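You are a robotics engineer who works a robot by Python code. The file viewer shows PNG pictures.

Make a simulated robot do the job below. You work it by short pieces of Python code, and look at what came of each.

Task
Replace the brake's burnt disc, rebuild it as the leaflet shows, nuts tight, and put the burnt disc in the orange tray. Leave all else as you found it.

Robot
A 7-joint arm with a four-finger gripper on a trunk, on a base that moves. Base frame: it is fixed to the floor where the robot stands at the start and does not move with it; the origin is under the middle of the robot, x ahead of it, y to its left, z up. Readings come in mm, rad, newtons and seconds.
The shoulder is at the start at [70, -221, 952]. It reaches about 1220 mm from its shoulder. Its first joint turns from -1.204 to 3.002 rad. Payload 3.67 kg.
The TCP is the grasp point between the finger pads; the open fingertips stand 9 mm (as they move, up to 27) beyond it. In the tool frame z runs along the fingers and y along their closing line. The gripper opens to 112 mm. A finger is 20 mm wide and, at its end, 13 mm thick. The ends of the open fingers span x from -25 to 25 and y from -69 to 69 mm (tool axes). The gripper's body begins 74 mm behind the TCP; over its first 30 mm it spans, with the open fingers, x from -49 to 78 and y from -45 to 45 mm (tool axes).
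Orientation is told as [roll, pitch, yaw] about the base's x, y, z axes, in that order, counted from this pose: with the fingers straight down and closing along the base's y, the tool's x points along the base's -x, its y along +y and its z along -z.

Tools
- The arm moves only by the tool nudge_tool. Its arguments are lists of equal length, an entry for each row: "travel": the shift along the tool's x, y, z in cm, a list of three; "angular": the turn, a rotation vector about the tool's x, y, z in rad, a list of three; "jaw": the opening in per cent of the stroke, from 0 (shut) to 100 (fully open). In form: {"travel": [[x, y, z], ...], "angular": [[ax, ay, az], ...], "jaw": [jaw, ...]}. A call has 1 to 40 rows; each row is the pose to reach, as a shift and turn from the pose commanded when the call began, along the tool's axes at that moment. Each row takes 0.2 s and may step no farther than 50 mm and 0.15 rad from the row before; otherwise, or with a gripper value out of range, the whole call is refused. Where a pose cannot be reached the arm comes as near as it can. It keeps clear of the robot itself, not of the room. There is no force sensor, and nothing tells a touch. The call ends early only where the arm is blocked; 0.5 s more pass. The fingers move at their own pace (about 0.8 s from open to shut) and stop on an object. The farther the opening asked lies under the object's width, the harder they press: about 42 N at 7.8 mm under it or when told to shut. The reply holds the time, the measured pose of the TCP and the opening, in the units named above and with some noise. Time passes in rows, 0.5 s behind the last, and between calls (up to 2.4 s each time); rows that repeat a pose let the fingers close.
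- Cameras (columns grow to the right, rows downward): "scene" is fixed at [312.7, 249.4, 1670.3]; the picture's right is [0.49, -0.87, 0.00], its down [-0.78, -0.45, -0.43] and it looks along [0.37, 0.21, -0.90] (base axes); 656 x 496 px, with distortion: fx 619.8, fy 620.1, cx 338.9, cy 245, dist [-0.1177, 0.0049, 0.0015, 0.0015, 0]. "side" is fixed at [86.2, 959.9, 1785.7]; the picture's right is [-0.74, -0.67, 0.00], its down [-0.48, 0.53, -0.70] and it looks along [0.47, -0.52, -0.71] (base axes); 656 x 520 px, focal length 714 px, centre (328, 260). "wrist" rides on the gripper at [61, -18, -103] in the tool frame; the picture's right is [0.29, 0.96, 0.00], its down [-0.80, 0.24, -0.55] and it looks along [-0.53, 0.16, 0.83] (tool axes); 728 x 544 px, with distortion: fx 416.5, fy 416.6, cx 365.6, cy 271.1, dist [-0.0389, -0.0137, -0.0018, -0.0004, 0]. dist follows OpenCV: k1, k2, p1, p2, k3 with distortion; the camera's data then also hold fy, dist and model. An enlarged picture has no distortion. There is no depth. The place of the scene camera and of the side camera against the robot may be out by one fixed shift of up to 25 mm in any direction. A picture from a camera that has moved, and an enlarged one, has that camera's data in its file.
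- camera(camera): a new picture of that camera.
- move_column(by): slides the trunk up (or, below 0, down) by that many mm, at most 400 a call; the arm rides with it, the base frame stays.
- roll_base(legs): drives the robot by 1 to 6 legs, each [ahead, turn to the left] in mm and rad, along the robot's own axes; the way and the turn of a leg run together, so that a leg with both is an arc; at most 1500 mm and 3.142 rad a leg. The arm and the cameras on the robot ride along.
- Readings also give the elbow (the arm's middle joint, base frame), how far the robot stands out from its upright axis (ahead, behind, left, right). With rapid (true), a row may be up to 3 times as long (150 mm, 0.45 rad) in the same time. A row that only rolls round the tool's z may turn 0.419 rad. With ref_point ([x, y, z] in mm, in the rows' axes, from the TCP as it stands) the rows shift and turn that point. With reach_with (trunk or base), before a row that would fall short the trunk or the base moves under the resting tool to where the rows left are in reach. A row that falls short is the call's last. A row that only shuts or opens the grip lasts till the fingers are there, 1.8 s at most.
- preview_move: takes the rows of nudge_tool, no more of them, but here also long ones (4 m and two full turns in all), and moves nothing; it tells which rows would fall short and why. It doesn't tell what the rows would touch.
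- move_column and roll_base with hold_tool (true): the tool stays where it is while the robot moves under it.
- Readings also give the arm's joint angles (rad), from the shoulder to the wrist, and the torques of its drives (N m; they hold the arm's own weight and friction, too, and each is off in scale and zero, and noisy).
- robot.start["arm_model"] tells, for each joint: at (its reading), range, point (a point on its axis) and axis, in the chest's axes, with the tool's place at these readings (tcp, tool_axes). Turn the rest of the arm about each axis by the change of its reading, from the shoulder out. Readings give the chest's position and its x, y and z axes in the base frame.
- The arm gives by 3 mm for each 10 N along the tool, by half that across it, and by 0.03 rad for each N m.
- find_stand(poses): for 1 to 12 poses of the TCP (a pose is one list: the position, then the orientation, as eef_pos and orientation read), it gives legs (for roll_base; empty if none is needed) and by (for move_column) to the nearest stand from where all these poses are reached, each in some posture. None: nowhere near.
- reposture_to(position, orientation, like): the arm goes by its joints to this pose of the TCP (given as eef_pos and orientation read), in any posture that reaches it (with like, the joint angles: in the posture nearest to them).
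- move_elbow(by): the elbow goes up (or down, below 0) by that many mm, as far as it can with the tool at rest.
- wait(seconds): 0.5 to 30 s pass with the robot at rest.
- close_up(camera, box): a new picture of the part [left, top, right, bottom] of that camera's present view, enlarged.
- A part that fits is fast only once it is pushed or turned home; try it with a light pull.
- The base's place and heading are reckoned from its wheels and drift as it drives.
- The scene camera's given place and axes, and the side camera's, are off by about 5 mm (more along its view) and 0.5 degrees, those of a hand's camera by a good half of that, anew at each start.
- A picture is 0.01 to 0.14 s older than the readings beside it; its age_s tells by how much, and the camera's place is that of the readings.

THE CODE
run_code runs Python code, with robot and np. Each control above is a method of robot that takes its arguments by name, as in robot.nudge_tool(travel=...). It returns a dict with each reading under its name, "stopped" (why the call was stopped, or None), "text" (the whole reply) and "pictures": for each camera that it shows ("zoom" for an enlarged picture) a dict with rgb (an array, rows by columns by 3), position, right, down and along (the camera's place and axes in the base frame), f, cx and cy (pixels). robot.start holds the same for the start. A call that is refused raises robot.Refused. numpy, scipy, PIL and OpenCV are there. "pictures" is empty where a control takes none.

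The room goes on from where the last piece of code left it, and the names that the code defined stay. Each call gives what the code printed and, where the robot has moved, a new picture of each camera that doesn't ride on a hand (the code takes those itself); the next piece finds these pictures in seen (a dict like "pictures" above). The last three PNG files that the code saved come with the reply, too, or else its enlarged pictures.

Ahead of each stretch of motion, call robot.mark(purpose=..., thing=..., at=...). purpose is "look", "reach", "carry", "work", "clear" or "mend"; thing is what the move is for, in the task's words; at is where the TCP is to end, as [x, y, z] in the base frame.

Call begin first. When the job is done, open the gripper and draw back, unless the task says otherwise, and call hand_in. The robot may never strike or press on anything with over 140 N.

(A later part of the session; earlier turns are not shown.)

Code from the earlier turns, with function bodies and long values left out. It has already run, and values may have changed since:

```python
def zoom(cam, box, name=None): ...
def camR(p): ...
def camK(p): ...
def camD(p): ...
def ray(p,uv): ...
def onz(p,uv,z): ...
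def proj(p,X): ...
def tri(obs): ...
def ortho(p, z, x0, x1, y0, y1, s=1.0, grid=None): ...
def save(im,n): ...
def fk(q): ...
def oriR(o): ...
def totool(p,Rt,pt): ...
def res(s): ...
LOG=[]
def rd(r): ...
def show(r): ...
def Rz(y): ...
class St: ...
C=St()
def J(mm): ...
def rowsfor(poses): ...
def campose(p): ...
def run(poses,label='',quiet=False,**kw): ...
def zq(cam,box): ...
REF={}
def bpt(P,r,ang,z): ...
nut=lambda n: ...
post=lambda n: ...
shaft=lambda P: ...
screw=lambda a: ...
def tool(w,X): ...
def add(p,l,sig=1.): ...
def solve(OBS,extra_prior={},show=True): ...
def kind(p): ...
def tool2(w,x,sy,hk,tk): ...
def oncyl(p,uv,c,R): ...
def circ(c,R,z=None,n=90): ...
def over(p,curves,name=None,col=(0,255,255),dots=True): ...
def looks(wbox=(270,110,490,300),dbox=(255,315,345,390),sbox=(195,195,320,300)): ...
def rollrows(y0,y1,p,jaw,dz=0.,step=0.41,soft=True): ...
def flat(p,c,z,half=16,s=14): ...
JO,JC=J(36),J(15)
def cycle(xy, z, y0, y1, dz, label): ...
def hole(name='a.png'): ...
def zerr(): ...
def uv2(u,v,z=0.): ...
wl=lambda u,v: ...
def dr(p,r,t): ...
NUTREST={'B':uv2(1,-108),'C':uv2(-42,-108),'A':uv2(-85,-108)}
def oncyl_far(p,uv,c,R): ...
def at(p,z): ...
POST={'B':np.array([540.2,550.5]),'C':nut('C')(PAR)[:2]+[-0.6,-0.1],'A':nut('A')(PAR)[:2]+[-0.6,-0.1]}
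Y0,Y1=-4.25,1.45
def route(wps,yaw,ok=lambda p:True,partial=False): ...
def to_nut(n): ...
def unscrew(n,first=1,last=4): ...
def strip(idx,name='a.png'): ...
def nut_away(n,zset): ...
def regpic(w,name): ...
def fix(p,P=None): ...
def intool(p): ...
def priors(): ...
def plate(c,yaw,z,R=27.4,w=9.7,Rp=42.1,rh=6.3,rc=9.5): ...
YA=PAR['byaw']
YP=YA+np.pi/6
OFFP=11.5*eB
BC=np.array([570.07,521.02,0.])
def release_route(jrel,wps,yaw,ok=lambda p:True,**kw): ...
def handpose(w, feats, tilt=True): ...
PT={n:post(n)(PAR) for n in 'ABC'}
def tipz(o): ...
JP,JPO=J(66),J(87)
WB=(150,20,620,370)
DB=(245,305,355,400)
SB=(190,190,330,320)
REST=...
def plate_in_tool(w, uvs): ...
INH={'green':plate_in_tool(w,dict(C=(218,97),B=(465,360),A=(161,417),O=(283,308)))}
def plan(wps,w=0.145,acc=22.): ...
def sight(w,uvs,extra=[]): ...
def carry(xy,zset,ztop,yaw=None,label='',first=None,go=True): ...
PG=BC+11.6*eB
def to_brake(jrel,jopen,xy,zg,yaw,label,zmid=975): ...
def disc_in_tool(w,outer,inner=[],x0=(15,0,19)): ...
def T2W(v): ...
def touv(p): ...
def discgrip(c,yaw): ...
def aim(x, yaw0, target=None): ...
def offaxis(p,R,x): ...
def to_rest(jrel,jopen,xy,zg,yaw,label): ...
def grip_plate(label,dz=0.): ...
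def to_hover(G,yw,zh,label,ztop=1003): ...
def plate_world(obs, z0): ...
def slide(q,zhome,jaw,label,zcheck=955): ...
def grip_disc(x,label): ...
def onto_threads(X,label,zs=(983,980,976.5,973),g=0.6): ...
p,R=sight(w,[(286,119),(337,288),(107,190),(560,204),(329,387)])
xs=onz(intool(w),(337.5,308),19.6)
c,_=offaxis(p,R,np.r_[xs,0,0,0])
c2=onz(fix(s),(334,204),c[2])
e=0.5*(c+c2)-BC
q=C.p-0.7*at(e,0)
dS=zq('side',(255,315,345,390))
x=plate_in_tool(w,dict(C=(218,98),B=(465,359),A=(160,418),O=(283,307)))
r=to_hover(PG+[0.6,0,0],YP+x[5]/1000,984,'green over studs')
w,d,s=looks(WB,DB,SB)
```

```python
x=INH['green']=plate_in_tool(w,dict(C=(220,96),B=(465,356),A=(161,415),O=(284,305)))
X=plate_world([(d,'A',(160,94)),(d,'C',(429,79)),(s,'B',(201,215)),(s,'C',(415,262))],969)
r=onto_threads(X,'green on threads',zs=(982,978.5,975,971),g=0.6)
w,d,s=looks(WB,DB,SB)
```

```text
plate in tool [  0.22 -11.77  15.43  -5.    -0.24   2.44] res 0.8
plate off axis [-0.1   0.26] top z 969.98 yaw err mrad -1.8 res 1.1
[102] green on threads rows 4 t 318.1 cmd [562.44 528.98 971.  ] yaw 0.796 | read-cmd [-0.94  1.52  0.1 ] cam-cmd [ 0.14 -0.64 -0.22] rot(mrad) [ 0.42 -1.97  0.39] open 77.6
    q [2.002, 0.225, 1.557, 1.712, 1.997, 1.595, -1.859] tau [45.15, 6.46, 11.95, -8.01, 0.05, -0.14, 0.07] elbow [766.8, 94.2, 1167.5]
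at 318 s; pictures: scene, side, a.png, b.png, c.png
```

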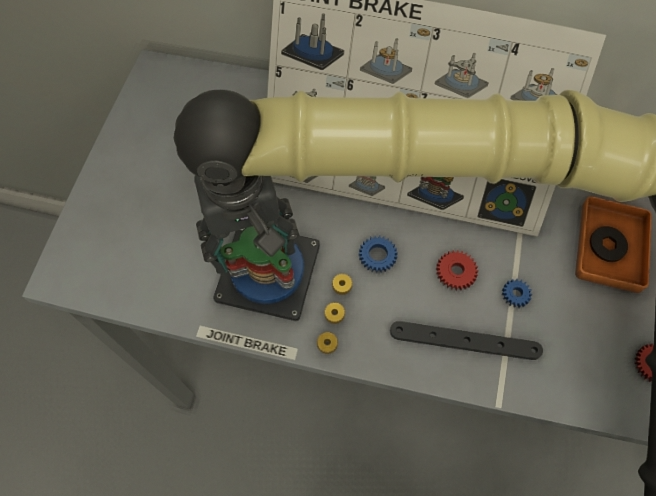

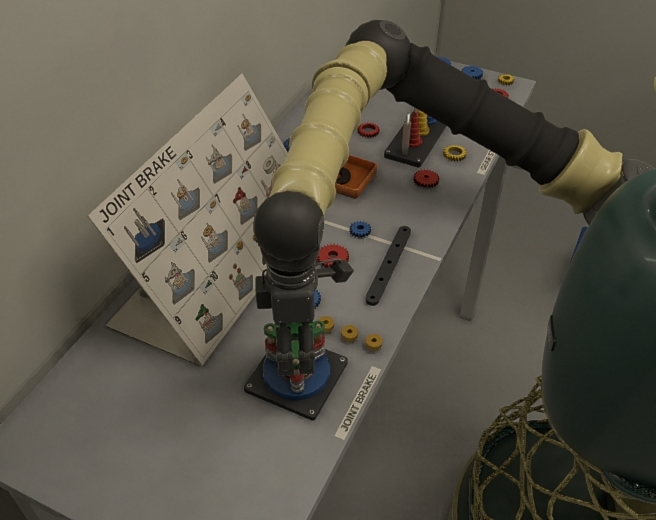

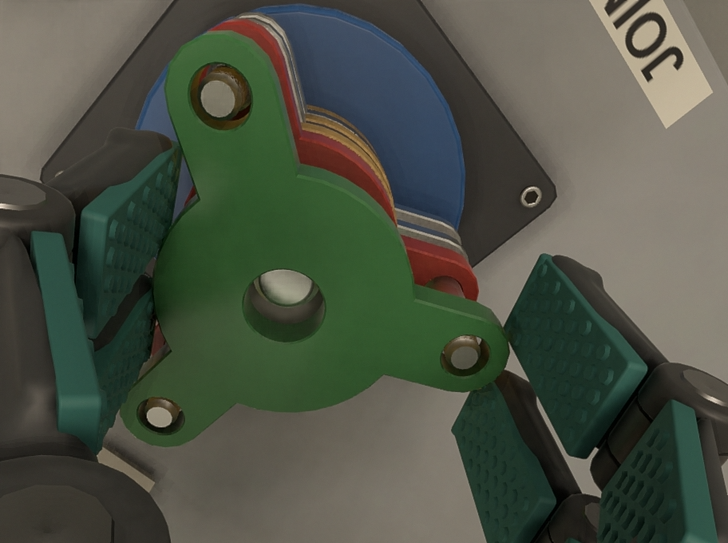

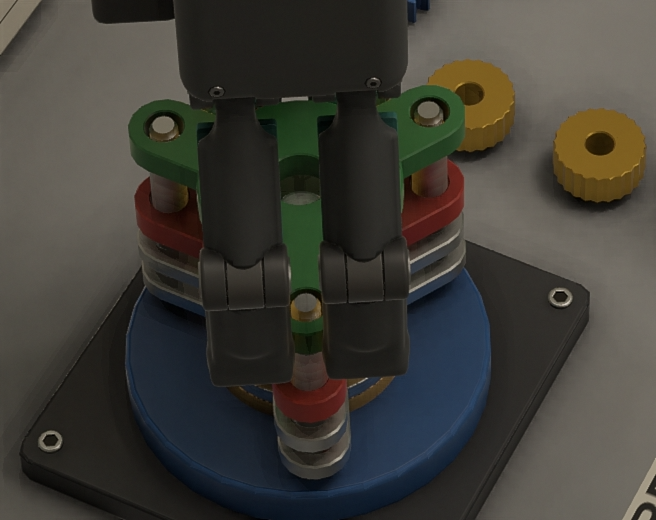

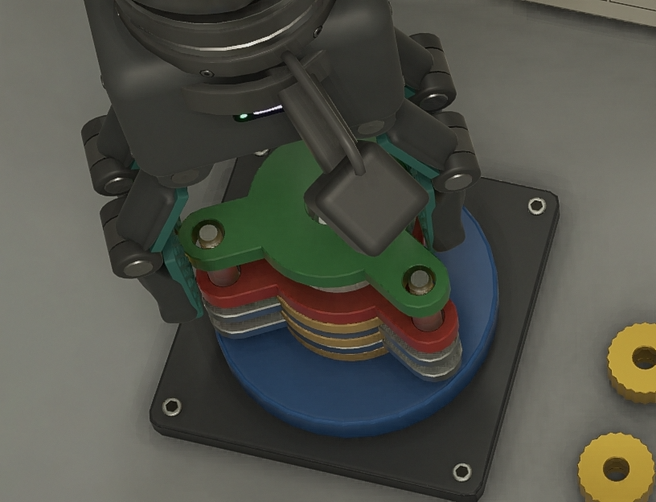

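```python
r=run([(at(C.p,z),C.yaw,JP) for z in (968,965,962,959,956.0)],'green home')
w,d,s=looks(WB,DB,SB)
```

```text
[103] green home rows 5 t 319.3 cmd [562.44 528.98 956.  ] yaw 0.796 | read-cmd [0.26 0.32 1.8 ] cam-cmd [-0.92 -0.85  2.35] rot(mrad) [ 0.51 -3.9  -0.33] open 77.6
    q [1.991, 0.227, 1.548, 1.724, 1.983, 1.58, -1.854] tau [41.91, 3.71, 10.41, -6.89, 0.1, 0.0, 0.04] elbow [768.4, 97.3, 1160.3]
at 319 s; pictures: scene, side, a.png, b.png, c.png
```

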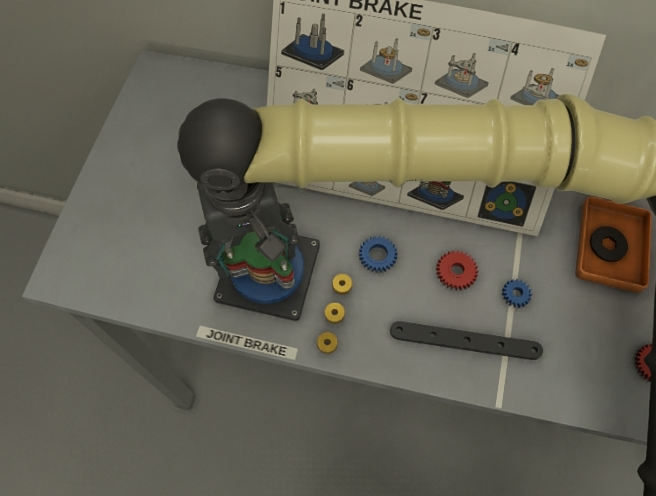

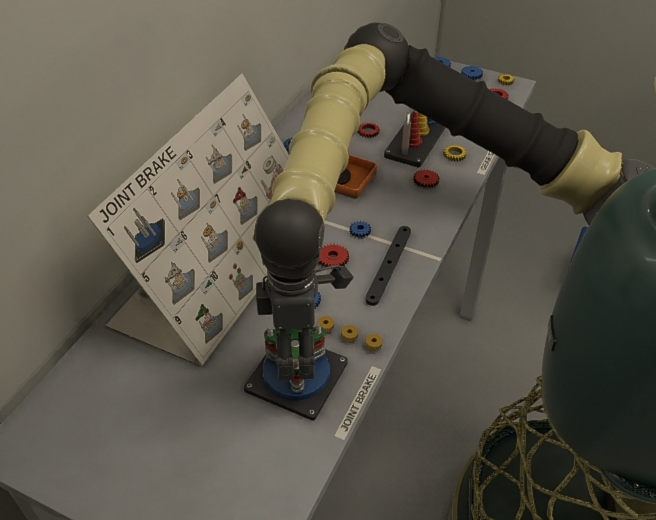

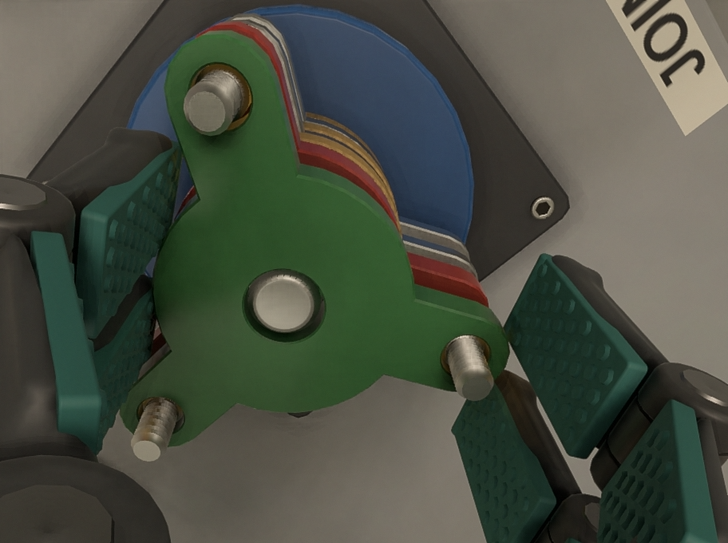

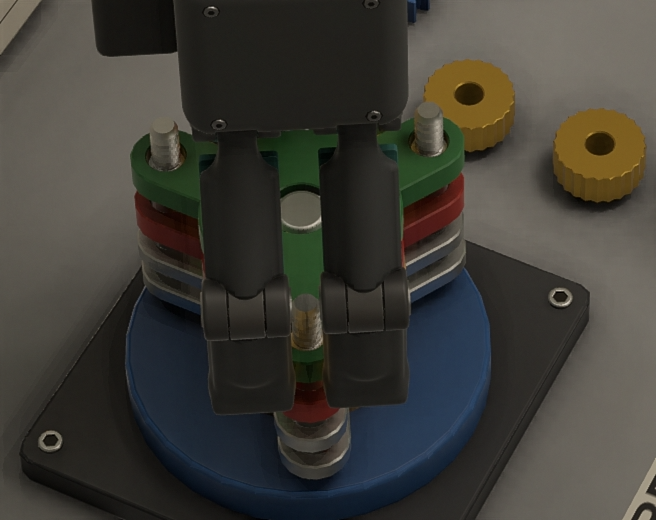

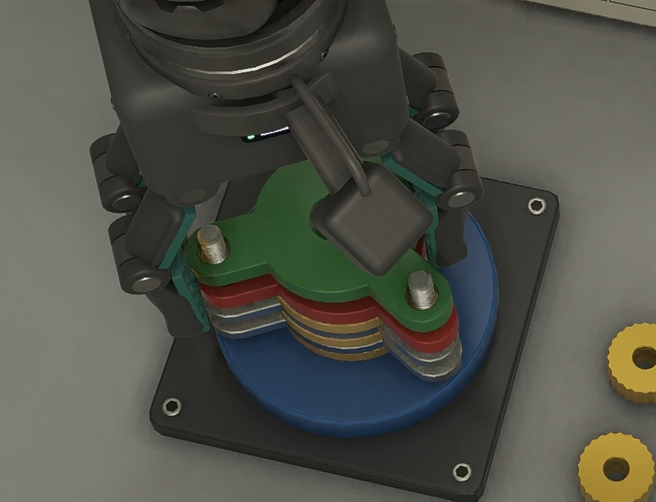

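```python
sN=zq('scene',(305,265,365,360)); save(sN['rgb'],'c.png')
for n in 'ABC':
    uv=proj(fix(sN),at(NUTREST[n],874.7))[0]; 
    im=sN['rgb'].astype(int); u0,v0=int(uv[0]),int(uv[1]); print(n,uv,NUTREST[n])
over(sN,[circ(at(NUTREST[n],874.7),13.7,n=30) for n in 'ABC']+[circ(at(NUTREST[n],874.7),4.7,n=14) for n in 'ABC'],'c.png')
robot.mark(purpose='reach',thing='nut',at=list(at(NUTREST['A'],890.2)))
r=to_rest(JPO,J(38),NUTREST['A']+[-0.3,-0.1,0],890.0,YA,'around nut A (rest)')
WN=(270,110,490,300)
w=zq('wrist',WN); save(w['rgb'],'a.png')
dS=zq('side',(255,315,345,390)); save(dS['rgb'],'b.png')
```

```text
A [287.06 402.1 ] [517.52 394.41   0.  ]
B [364.86  94.06] [600.41 417.33   0.  ]
C [326.79 244.77] [558.96 405.87   0.  ]
[104] around nut A (rest) rows 14 t 322.7 cmd [517.22 394.31 890.  ] yaw 0.270 | read-cmd [ 0.98 -0.21 -1.6 ] cam-cmd [-1.39  0.02 -0.68] rot(mrad) [ 1.76  0.66 -3.62] open 38.1
    q [2.061, 0.4, 1.438, 2.128, 1.99, 1.396, -1.162] tau [40.35, 2.15, 11.16, -8.68, 0.21, -0.2, 0.13] elbow [791.1, 5.5, 1181.1]
at 323 s; pictures: scene, side, c.png, a.png, b.png
```

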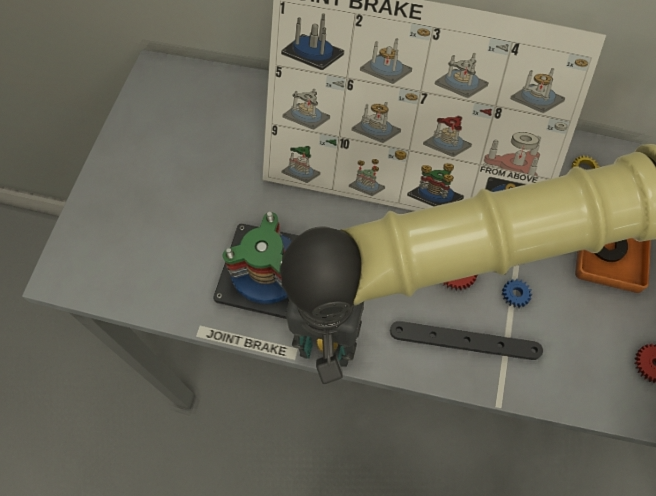

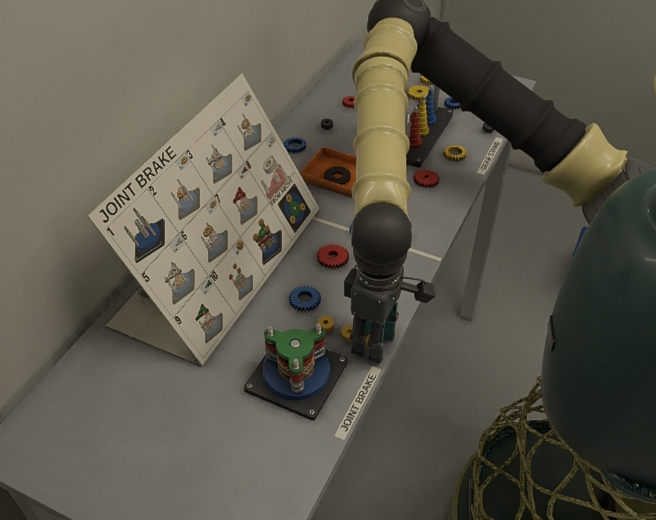

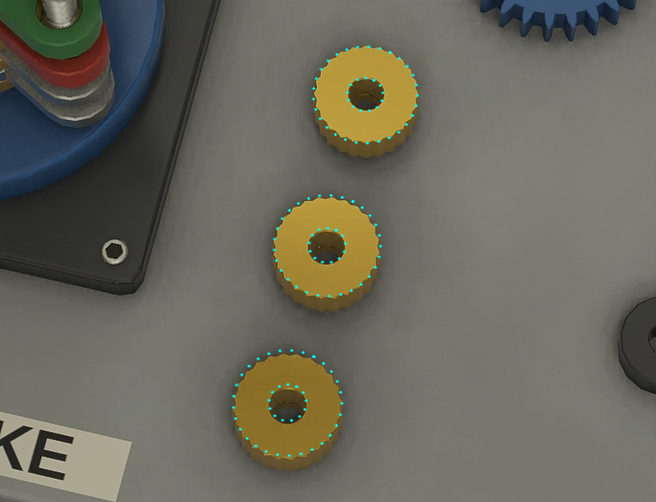

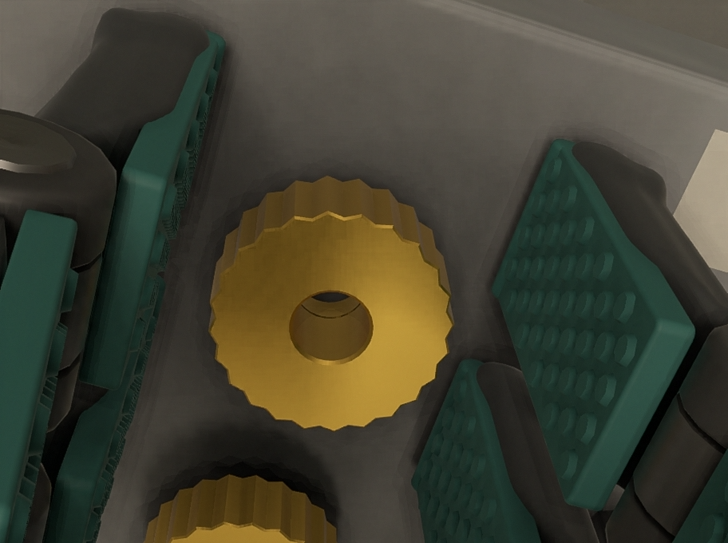

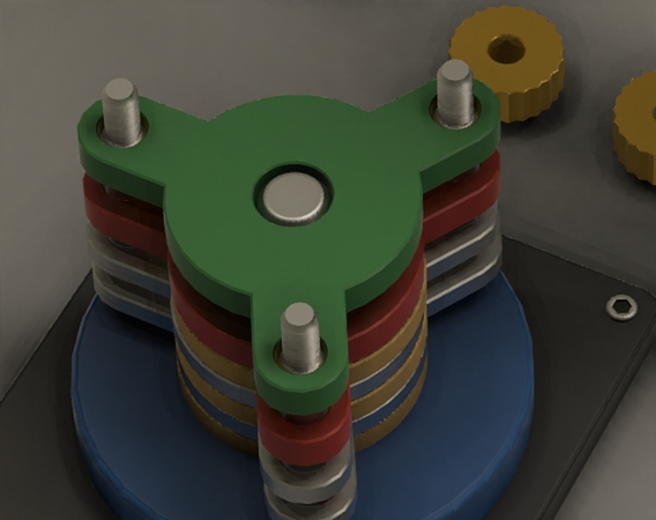

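```python
def nut_to_post(n):
    r=run([(C.p.copy(),C.yaw,JC)],f'grip nut {n} (rest)'); assert 24<r['opening']<27
    robot.mark(purpose='carry',thing='nut',at=list(POST[n])+[980])
    ps=route([dict(p=C.p+[0,0,12],v=12),dict(p=at(C.p,1012),r=30),dict(p=at(POST[n],1012),r=12),dict(p=at(POST[n],992),v=10)],Y1,ok=lambda p:p[2]>925)
    return run(ps,f'nut {n} over stud')
r=nut_to_post('A')
w=zq('wrist',(190,20,570,300)); save(w['rgb'],'a.png')
d=zq('side',(240,295,310,350)); save(d['rgb'],'b.png'); s=zq('scene',(235,180,305,235)); save(s['rgb'],'c.png')
```

```text
[105] grip nut A (rest) rows 1 t 323.5 cmd [517.22 394.31 890.  ] yaw 0.270 | read-cmd [ 0.98 -0.31 -1.6 ] cam-cmd [-1.4  -0.13 -0.67] rot(mrad) [ 2.12  0.74 -3.37] open 25.1
    q [2.061, 0.4, 1.438, 2.128, 1.99, 1.396, -1.162] tau [40.02, 1.26, 10.93, -8.67, 0.01, -0.25, 0.14] elbow [791.1, 5.5, 1181.1]
[106] nut A over stud rows 12 t 326.5 cmd [610.6 532.3 992. ] yaw 1.450 | read-cmd [ 0.3 -0.5 -0.8] cam-cmd [ 1.22 -1.32  1.19] rot(mrad) [-1.94  0.72 -4.96] open 25.1
    q [1.939, 0.251, 1.637, 1.634, 1.941, 1.7, -2.58] tau [48.91, 4.4, 12.68, -5.8, 0.25, -0.28, 0.06] elbow [781.2, 87.6, 1140.0]
at 327 s; pictures: scene, side, a.png, b.png, c.png
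```

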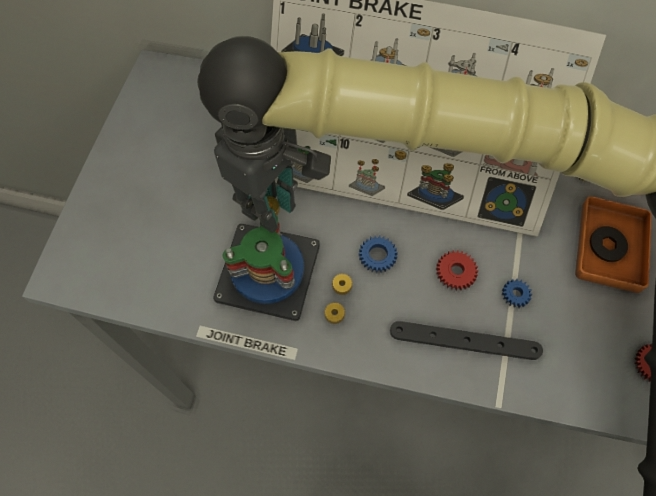

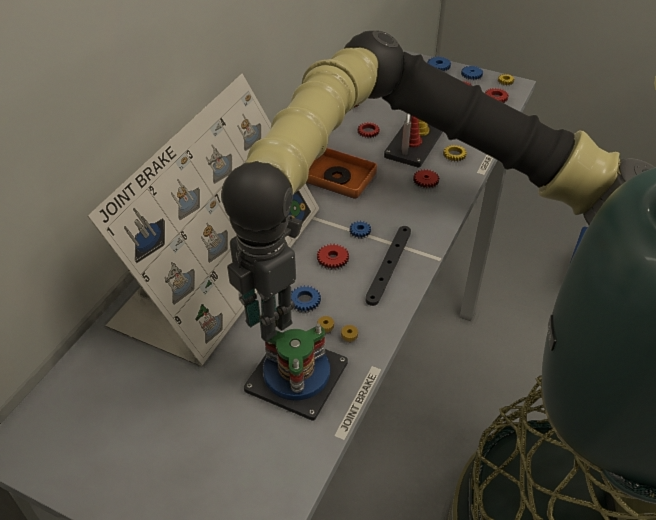

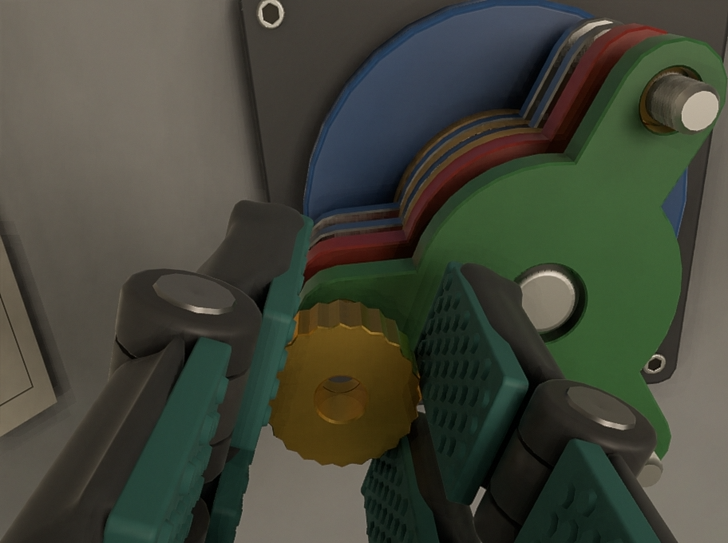

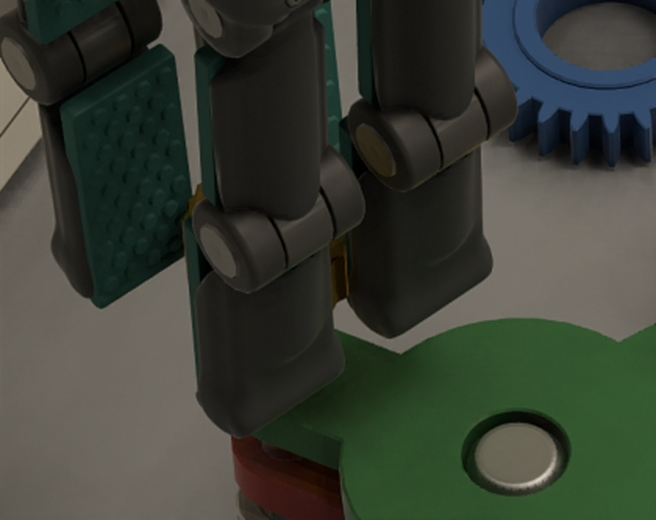

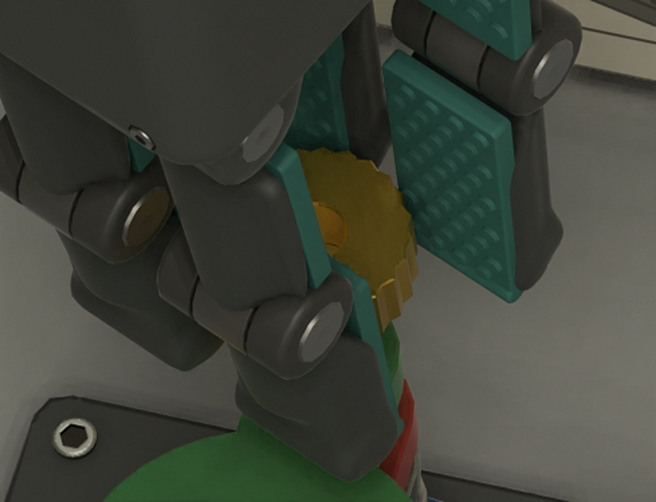

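```python
p,R=sight(w,[(700,111),(547,300),(270,13),(654,364),(650,473)])
xs=onz(intool(w),(341,399),15.0); c=p+R@xs; e=c-PT['A']; print('nut in tool',xs,'off stud',e)
assert np.linalg.norm(e[:2])<2.2
q=C.p-0.6*at(e,0)
r=run([(at(q,z),C.yaw,JC) for z in (990,987.5,985,982,979.5,978)],'nut A on stud')
hole('a.png');
```

```text
TCP by sight - cmd [1.55 0.06 1.3 ] rot [-0.67  2.99 -6.07] res 3.1
nut in tool [ 0.03  0.12 15.  ] off stud [ 1.37  0.06 21.66]
[107] nut A on stud rows 6 t 328.0 cmd [609.78 532.26 978.  ] yaw 1.450 | read-cmd [0.82 0.24 0.9 ] cam-cmd [0.47 0.15 1.11] rot(mrad) [-1.65  1.7  -5.48] open 25.1
    q [1.925, 0.255, 1.627, 1.648, 1.929, 1.684, -2.573] tau [48.4, 5.16, 13.5, -6.34, -0.29, -0.07, 0.1] elbow [782.8, 89.2, 1135.0]
at 328 s; pictures: scene, side, a.png
```

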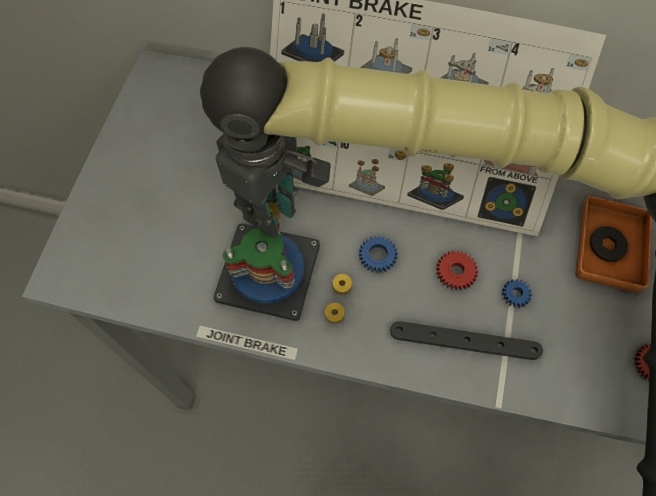

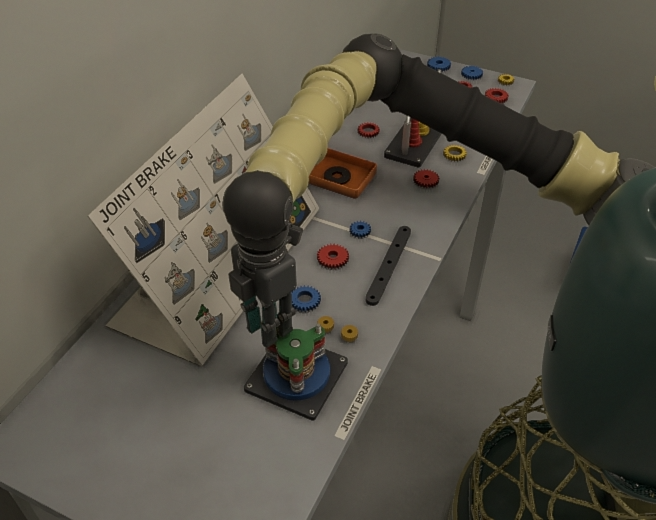

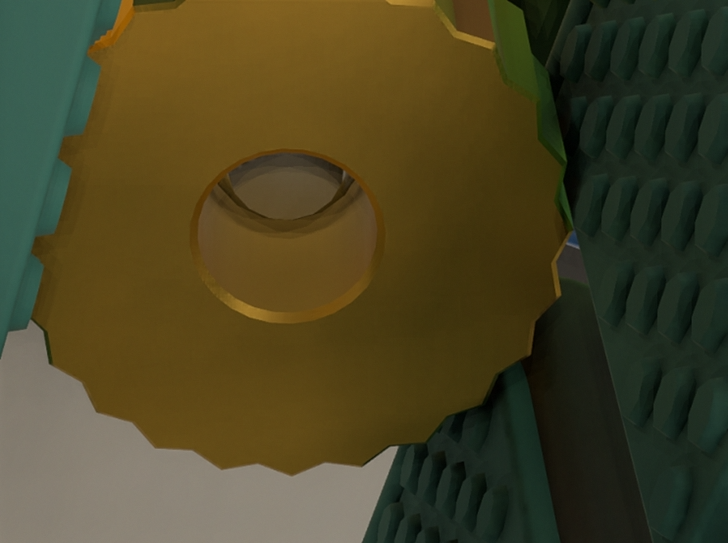

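```python
robot.mark(purpose='work',thing='nut',at=list(POST['A'])+[976])
pA=at(POST['A']+[-0.3,0],C.p[2])
r=run([(pA,C.yaw-0.1,JC)]+rollrows(C.yaw-0.1,Y0,pA,JC,dz=-2.0),'screw A1')
hole('a.png');
```

```text
[108] screw A1 rows 17 t 331.9 cmd [610.3 532.3 976. ] yaw -4.250 | read-cmd [0.1 0.1 1.6] cam-cmd [1.22 0.25 0.97] rot(mrad) [-0.95 -4.25 -6.59] open 24.7
    q [2.595, -0.016, 0.775, 1.649, 2.733, 1.107, 2.597] tau [35.29, 13.61, 5.78, -16.82, 0.83, -0.51, 0.07] elbow [553.8, 91.3, 1381.5]
at 332 s; pictures: scene, side, a.png
```

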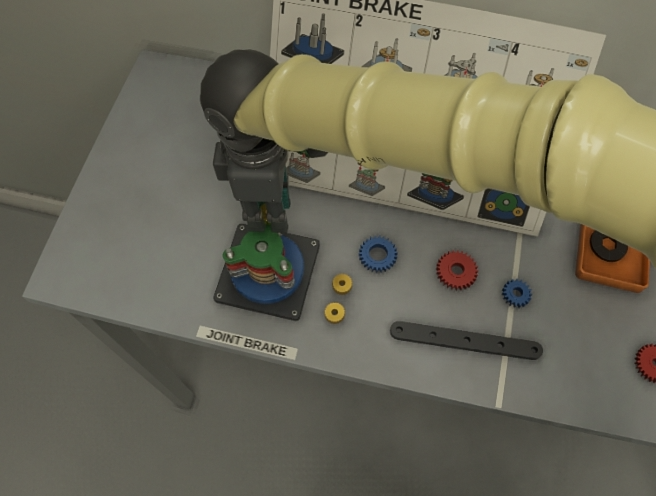

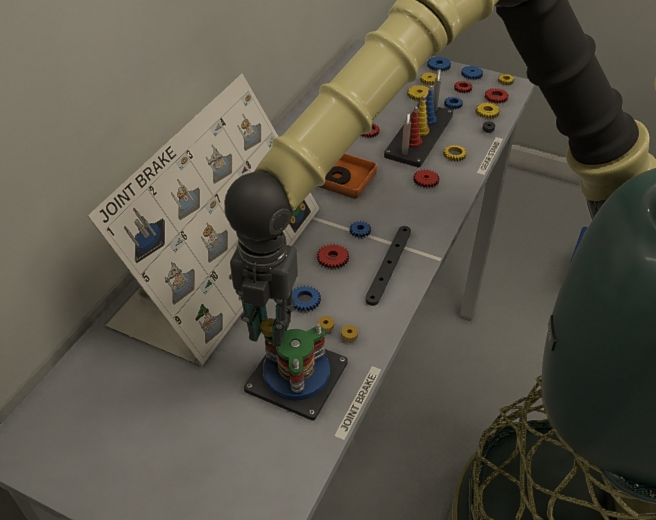

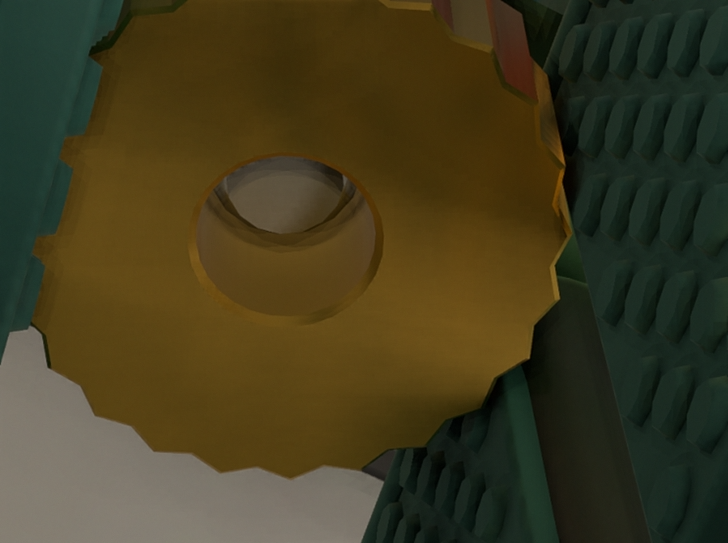

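```python
def screw(n,ks):
    for k in ks:
        zg=958.95+15.3+(5.5-k)*1.13
        robot.mark(purpose='work',thing='nut',at=list(POST[n])+[zg-1.3])
        r=cycle(POST[n],zg,Y1,Y0,-1.3,f'screw {n}{k}'); hole(f'h{k}.png')
        if r['stopped']: break
screw('A',(2,3,4))
strip(range(len(LOG)-4,len(LOG)),'b.png')
```

```text
[109] screw A2 rows 34 t 339.9 cmd [610.6  532.3  976.91] yaw -4.250 | read-cmd [-0.4   1.   -0.71] cam-cmd [-0.4   0.23 -0.16] rot(mrad) [ 5.64  1.75 -4.29] open 25.7
    q [2.541, 0.038, 0.85, 1.653, 2.634, 1.138, 2.676] tau [39.92, 15.78, 5.07, -19.58, -0.09, 0.08, -0.02] elbow [589.0, 82.7, 1369.0]
[110] screw A3 rows 34 t 348.0 cmd [610.6  532.3  975.78] yaw -4.250 | read-cmd [ 1.1  -0.2  -0.08] cam-cmd [0.43 0.02 0.35] rot(mrad) [-0.35 -1.47 -2.06] open 25.0
    q [2.531, 0.045, 0.862, 1.649, 2.616, 1.15, 2.683] tau [39.93, 15.0, 6.38, -19.34, -0.12, 0.04, 0.08] elbow [593.2, 79.7, 1365.9]
[111] screw A4 rows 34 t 356.0 cmd [610.6  532.3  974.65] yaw -4.250 | read-cmd [0.8  0.1  1.15] cam-cmd [0.5  0.31 0.72] rot(mrad) [ 1.79 -0.49 -3.75] open 25.7
    q [2.529, 0.045, 0.866, 1.649, 2.613, 1.15, 2.688] tau [35.42, 12.61, 6.66, -16.3, 0.55, -0.52, -0.08] elbow [595.6, 81.0, 1362.0]
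at 356 s; pictures: scene, side, h3.png, h4.png, b.png
```

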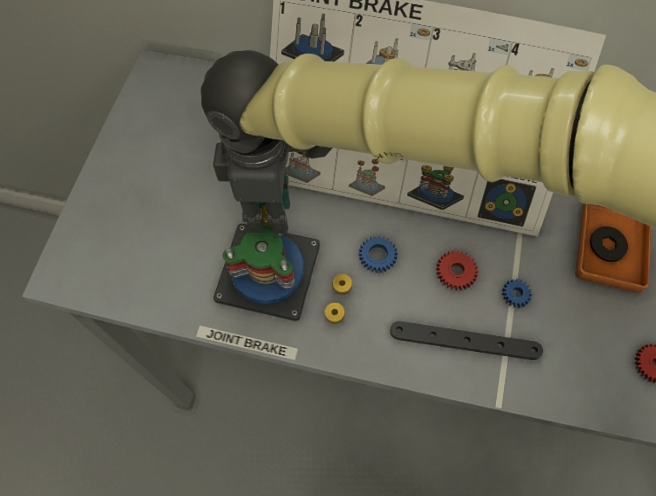

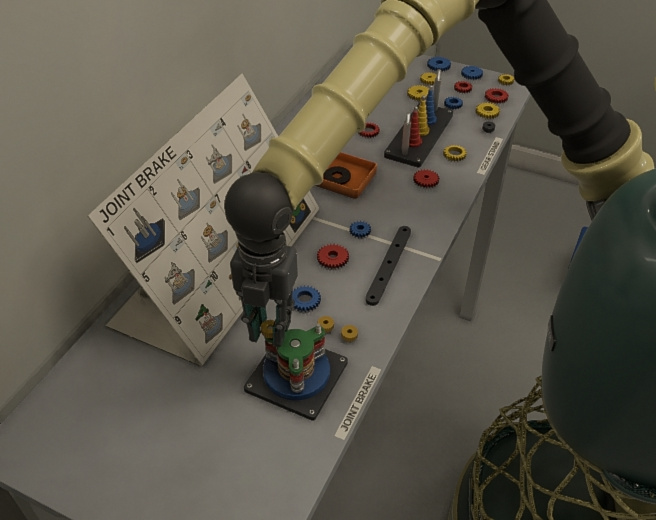

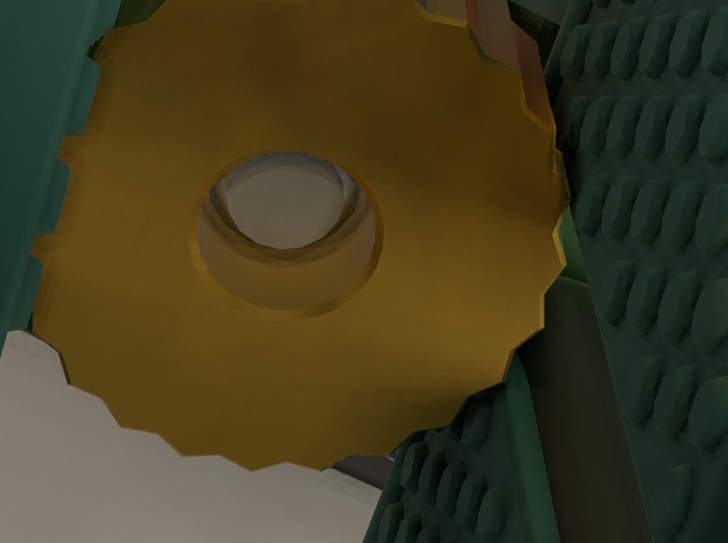

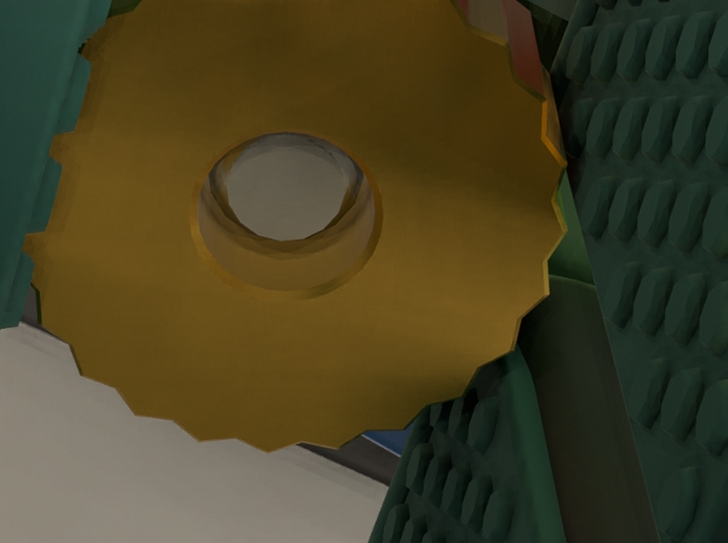

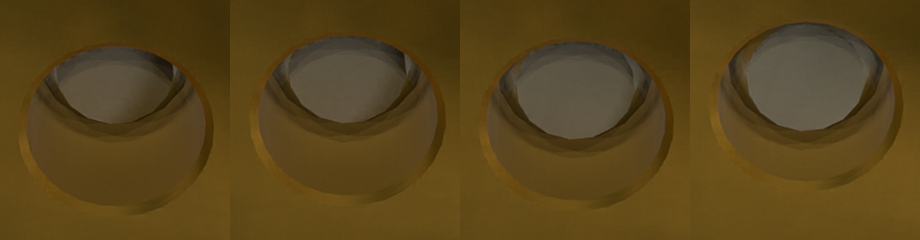

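```python
robot.mark(purpose='work',thing='nut',at=list(POST['A'])+[974.3])
r=cycle(POST['A'],974.8,-0.3,-1.9,-0.4,'screw A5'); hole('h5.png')
def tighten(n,maxn=9,step=0.25,lim=0.5):
    for i in range(maxn):
        if C.yaw-step<Y0-0.05: print('end of stroke'); break
        r=run([(C.p.copy(),C.yaw-step/2,JC),(C.p.copy(),C.yaw-step,JC)],f'tighten {n}',quiet=True)
        yawerr=(r['orientation'][2]-C.yaw+np.pi)%(2*np.pi)-np.pi
        print(f"yaw {C.yaw:.2f} tau7 {r['joint torques'][6]:.2f} lag {yawerr:.3f} open {r['opening']} z {r['eef_pos'][2]} {r['stopped']}"); hole(f'h{i}.png')
        if r['stopped'] or abs(r['joint torques'][6])>lim: break
tighten('A')
```

```text
[112] screw A5 rows 20 t 361.3 cmd [610.6 532.3 974.4] yaw -1.900 | read-cmd [ 0.6  0.2 -0.9] cam-cmd [-1.31  0.63  0.57] rot(mrad) [ 0.61  2.77 -5.37] open 25.7
    q [2.182, 0.227, 1.307, 1.649, 2.161, 1.438, 0.654] tau [44.76, 2.18, 11.78, -10.27, 1.0, -0.7, 0.02] elbow [735.6, 69.4, 1240.2]
yaw -2.15 tau7 -0.03 lag -0.005 open 25.7 z 973.4 None
yaw -2.40 tau7 0.11 lag -0.002 open 25.7 z 973.4 None
yaw -2.65 tau7 -0.08 lag -0.005 open 25.1 z 973.3 None
yaw -2.90 tau7 0.14 lag -0.001 open 25.1 z 973.3 None
yaw -3.15 tau7 0.11 lag -0.000 open 25.1 z 973.2 None
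yaw -3.40 tau7 -0.13 lag -0.001 open 25.1 z 973.1 None
yaw -3.65 tau7 0.17 lag -0.002 open 25.1 z 973.1 None
yaw -3.90 tau7 0.08 lag -0.001 open 25.1 z 975.2 None
yaw -4.15 tau7 0.09 lag 0.003 open 25.1 z 975.2 None
at 368 s; pictures: scene, side, h6.png, h7.png, h8.png
```

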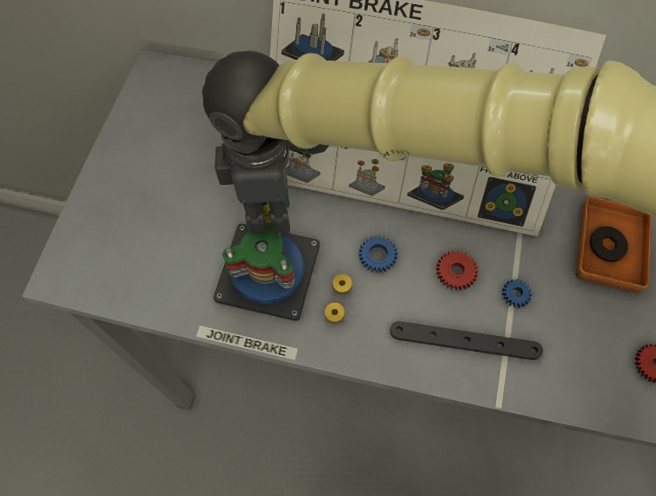

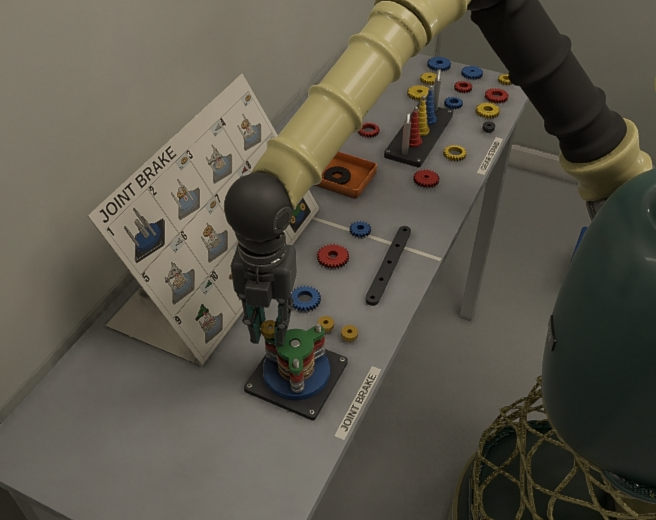

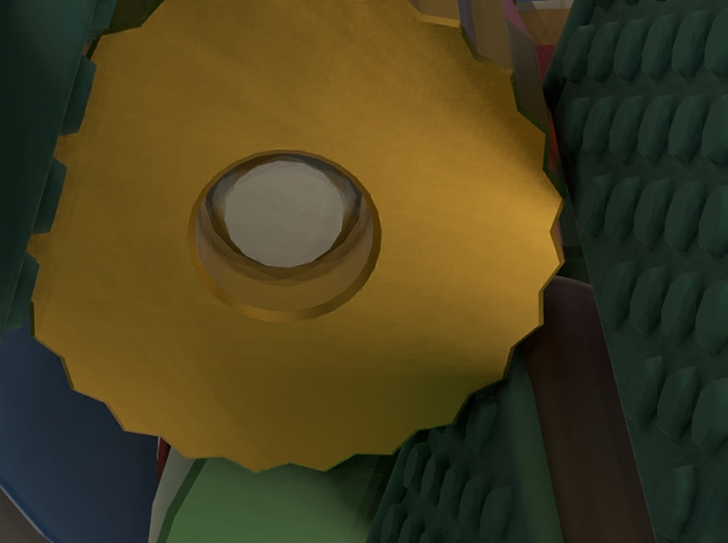

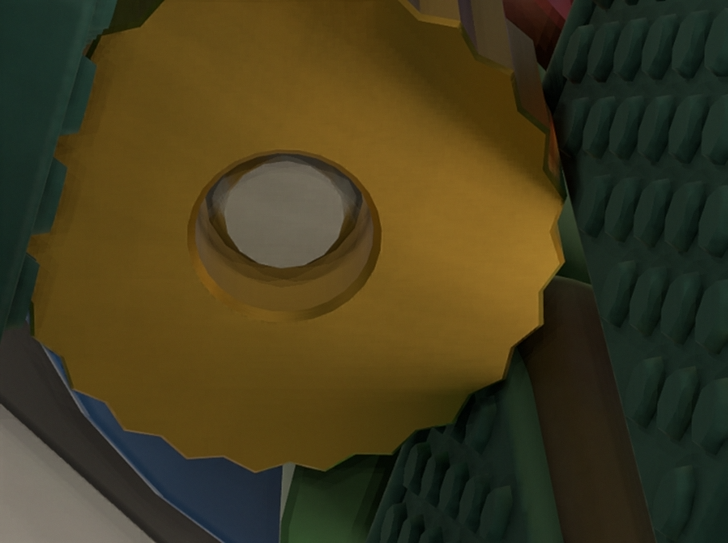

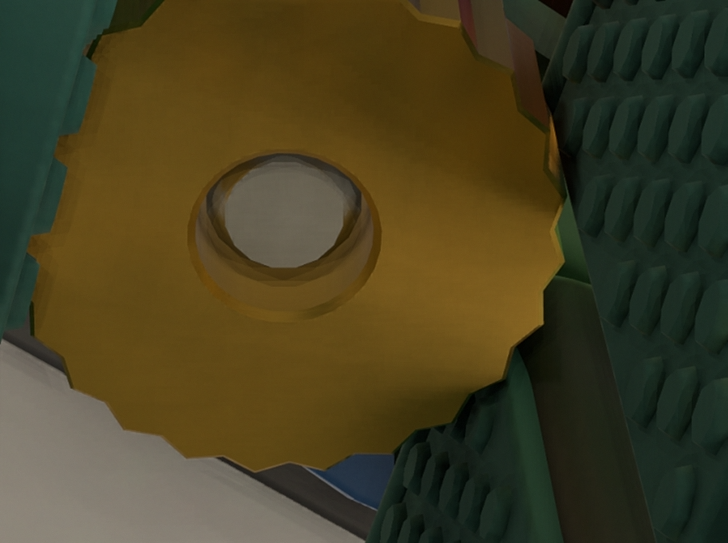

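```python
for i in range(len(LOG)):
    if i>=105 or 14<=i<=22: print(i,LOG[i]['label'],np.round(LOG[i]['cp'],1),round(LOG[i]['cyaw'],2),[k for k in LOG[i] if k in('wz','hz')], LOG[i]['r'].get('joint torques'), LOG[i]['r'].get('opening'))
w=zq('wrist',(270,110,490,300))
a=LOG[17]['wz']['rgb']; print(a.shape,w['rgb'].shape)
save(np.hstack([a,w['rgb']]),'a.png')
z=zq('side',[240,310,352,400]); save(np.hstack([REF['all']['rgb'] if isinstance(REF['all'],dict) else REF['all'],z['rgb']]),'b.png')
```

```text
14 unscrew C4 [559.2 480.3 982. ] 1.45 ['hz'] [50.23, 0.78, 15.22, -8.03, 0.36, -0.53, 0.09] 25.1
15 unscrew C5 [559.2 480.3 983.3] 1.45 ['hz'] [44.87, 2.09, 13.65, -6.18, 0.23, -0.12, 0.1] 25.1
16 set C [559.  405.9 890. ] 0.27 [] [41.97, 1.32, 12.13, -7.25, 0.06, -0.17, 0.12] 25.1
17 grip A [610.3 532.1 974.5] -4.25 ['wz'] [37.6, 14.33, 5.24, -16.73, 1.02, -0.1, 0.05] 25.1
18 unscrew A1 [610.6 532.3 976.5] 1.45 ['hz'] [49.96, 1.73, 13.97, -5.08, 0.45, -0.47, 0.23] 25.1
19 unscrew A2 [610.6 532.3 978. ] 1.45 ['hz'] [51.96, 1.94, 14.45, -5.4, 0.43, -0.38, 0.04] 25.1
20 unscrew A3 [610.6 532.3 979.3] 1.45 ['hz'] [49.84, 3.5, 14.64, -4.25, 0.52, 0.12, 0.14] 25.0
21 unscrew A4 [610.6 532.3 982. ] 1.45 ['hz'] [54.33, 3.4, 16.14, -8.18, -1.25, -0.48, 0.32] 25.8
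22 unscrew A5 [610.6 532.3 983.3] 1.45 ['hz'] [48.27, 3.54, 12.64, -4.22, 0.06, -0.03, 0.01] 25.4
105 grip nut A (rest) [517.2 394.3 890. ] 0.27 [] [40.02, 1.26, 10.93, -8.67, 0.01, -0.25, 0.14] 25.1
106 nut A over stud [610.6 532.3 992. ] 1.45 [] [48.91, 4.4, 12.68, -5.8, 0.25, -0.28, 0.06] 25.1
107 nut A on stud [609.8 532.3 978. ] 1.45 ['hz'] [48.4, 5.16, 13.5, -6.34, -0.29, -0.07, 0.1] 25.1
108 screw A1 [610.3 532.3 976. ] -4.25 ['hz'] [35.29, 13.61, 5.78, -16.82, 0.83, -0.51, 0.07] 24.7
109 screw A2 [610.6 532.3 976.9] -4.25 ['hz'] [39.92, 15.78, 5.07, -19.58, -0.09, 0.08, -0.02] 25.7
110 screw A3 [610.6 532.3 975.8] -4.25 ['hz'] [39.93, 15.0, 6.38, -19.34, -0.12, 0.04, 0.08] 25.0
111 screw A4 [610.6 532.3 974.6] -4.25 ['hz'] [35.42, 12.61, 6.66, -16.3, 0.55, -0.52, -0.08] 25.7
112 screw A5 [610.6 532.3 974.4] -1.9 ['hz'] [44.76, 2.18, 11.78, -10.27, 1.0, -0.7, 0.02] 25.7
113 tighten A [610.6 532.3 974.4] -2.15 ['hz'] [45.13, 5.38, 12.04, -11.84, 0.83, -0.56, -0.03] 25.7
114 tighten A [610.6 532.3 974.4] -2.4 ['hz'] [45.15, 6.04, 10.88, -13.76, 0.3, -0.88, 0.11] 25.7
115 tighten A [610.6 532.3 974.4] -2.65 ['hz'] [43.18, 5.45, 11.51, -13.81, 0.12, -0.72, -0.08] 25.1
116 tighten A [610.6 532.3 974.4] -2.9 ['hz'] [42.77, 7.79, 9.58, -13.58, 0.26, -0.24, 0.14] 25.1
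117 tighten A [610.6 532.3 974.4] -3.15 ['hz'] [41.93, 7.98, 9.78, -15.02, 0.28, -0.69, 0.11] 25.1
118 tighten A [610.6 532.3 974.4] -3.4 ['hz'] [41.21, 8.48, 10.19, -16.79, 0.42, -0.7, -0.13] 25.1
119 tighten A [610.6 532.3 974.4] -3.65 ['hz'] [41.45, 10.69, 9.78, -18.21, 0.37, -0.72, 0.17] 25.1
120 tighten A [610.6 532.3 974.4] -3.9 ['hz'] [40.51, 10.97, 7.77, -19.6, 0.01, -0.51, 0.08] 25.1
121 tighten A [610.6 532.3 974.4] -4.15 ['hz'] [40.53, 13.34, 7.22, -18.25, 0.32, -0.18, 0.09] 25.1
(543, 728, 3) (543, 728, 3)
at 368 s; pictures: a.png, b.png
```

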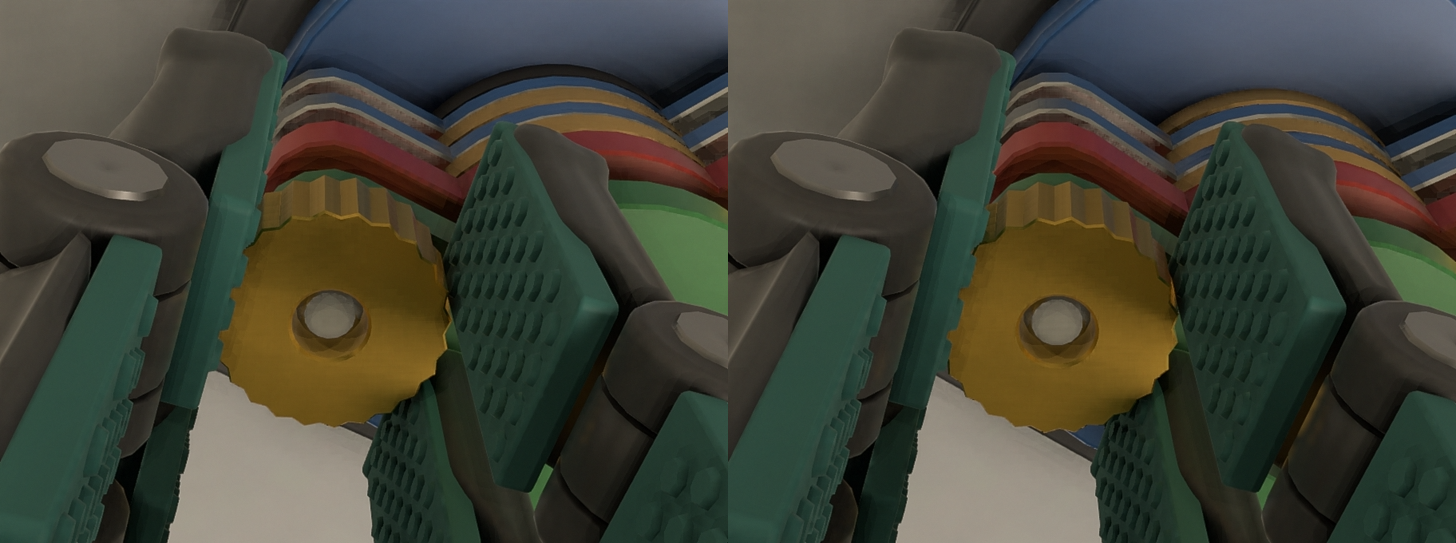

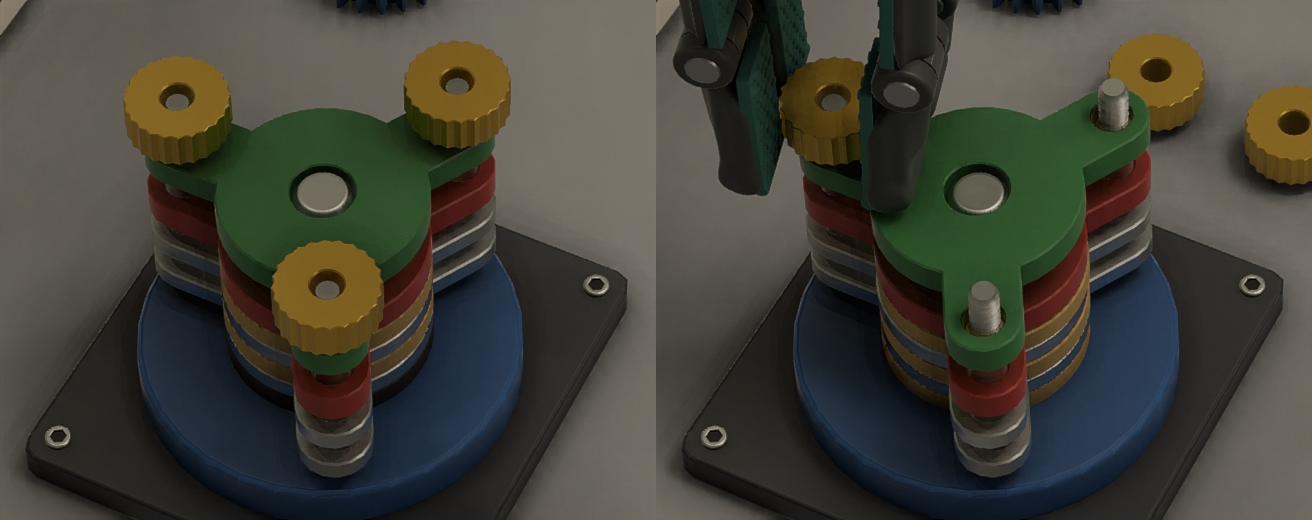

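```python
BOX={'A':[250,313,295,349],'B':[275,345,320,381],'C':[295,311,340,347]}
def g(x): return x['rgb'] if isinstance(x,dict) else x
for n,f in zip('ABC',('a.png','b.png','c.png')):
    z=zq('side',BOX[n]); save(np.hstack([g(REF[n]),z['rgb']]),f)
```

```text
at 368 s; pictures: a.png, b.png, c.png
```

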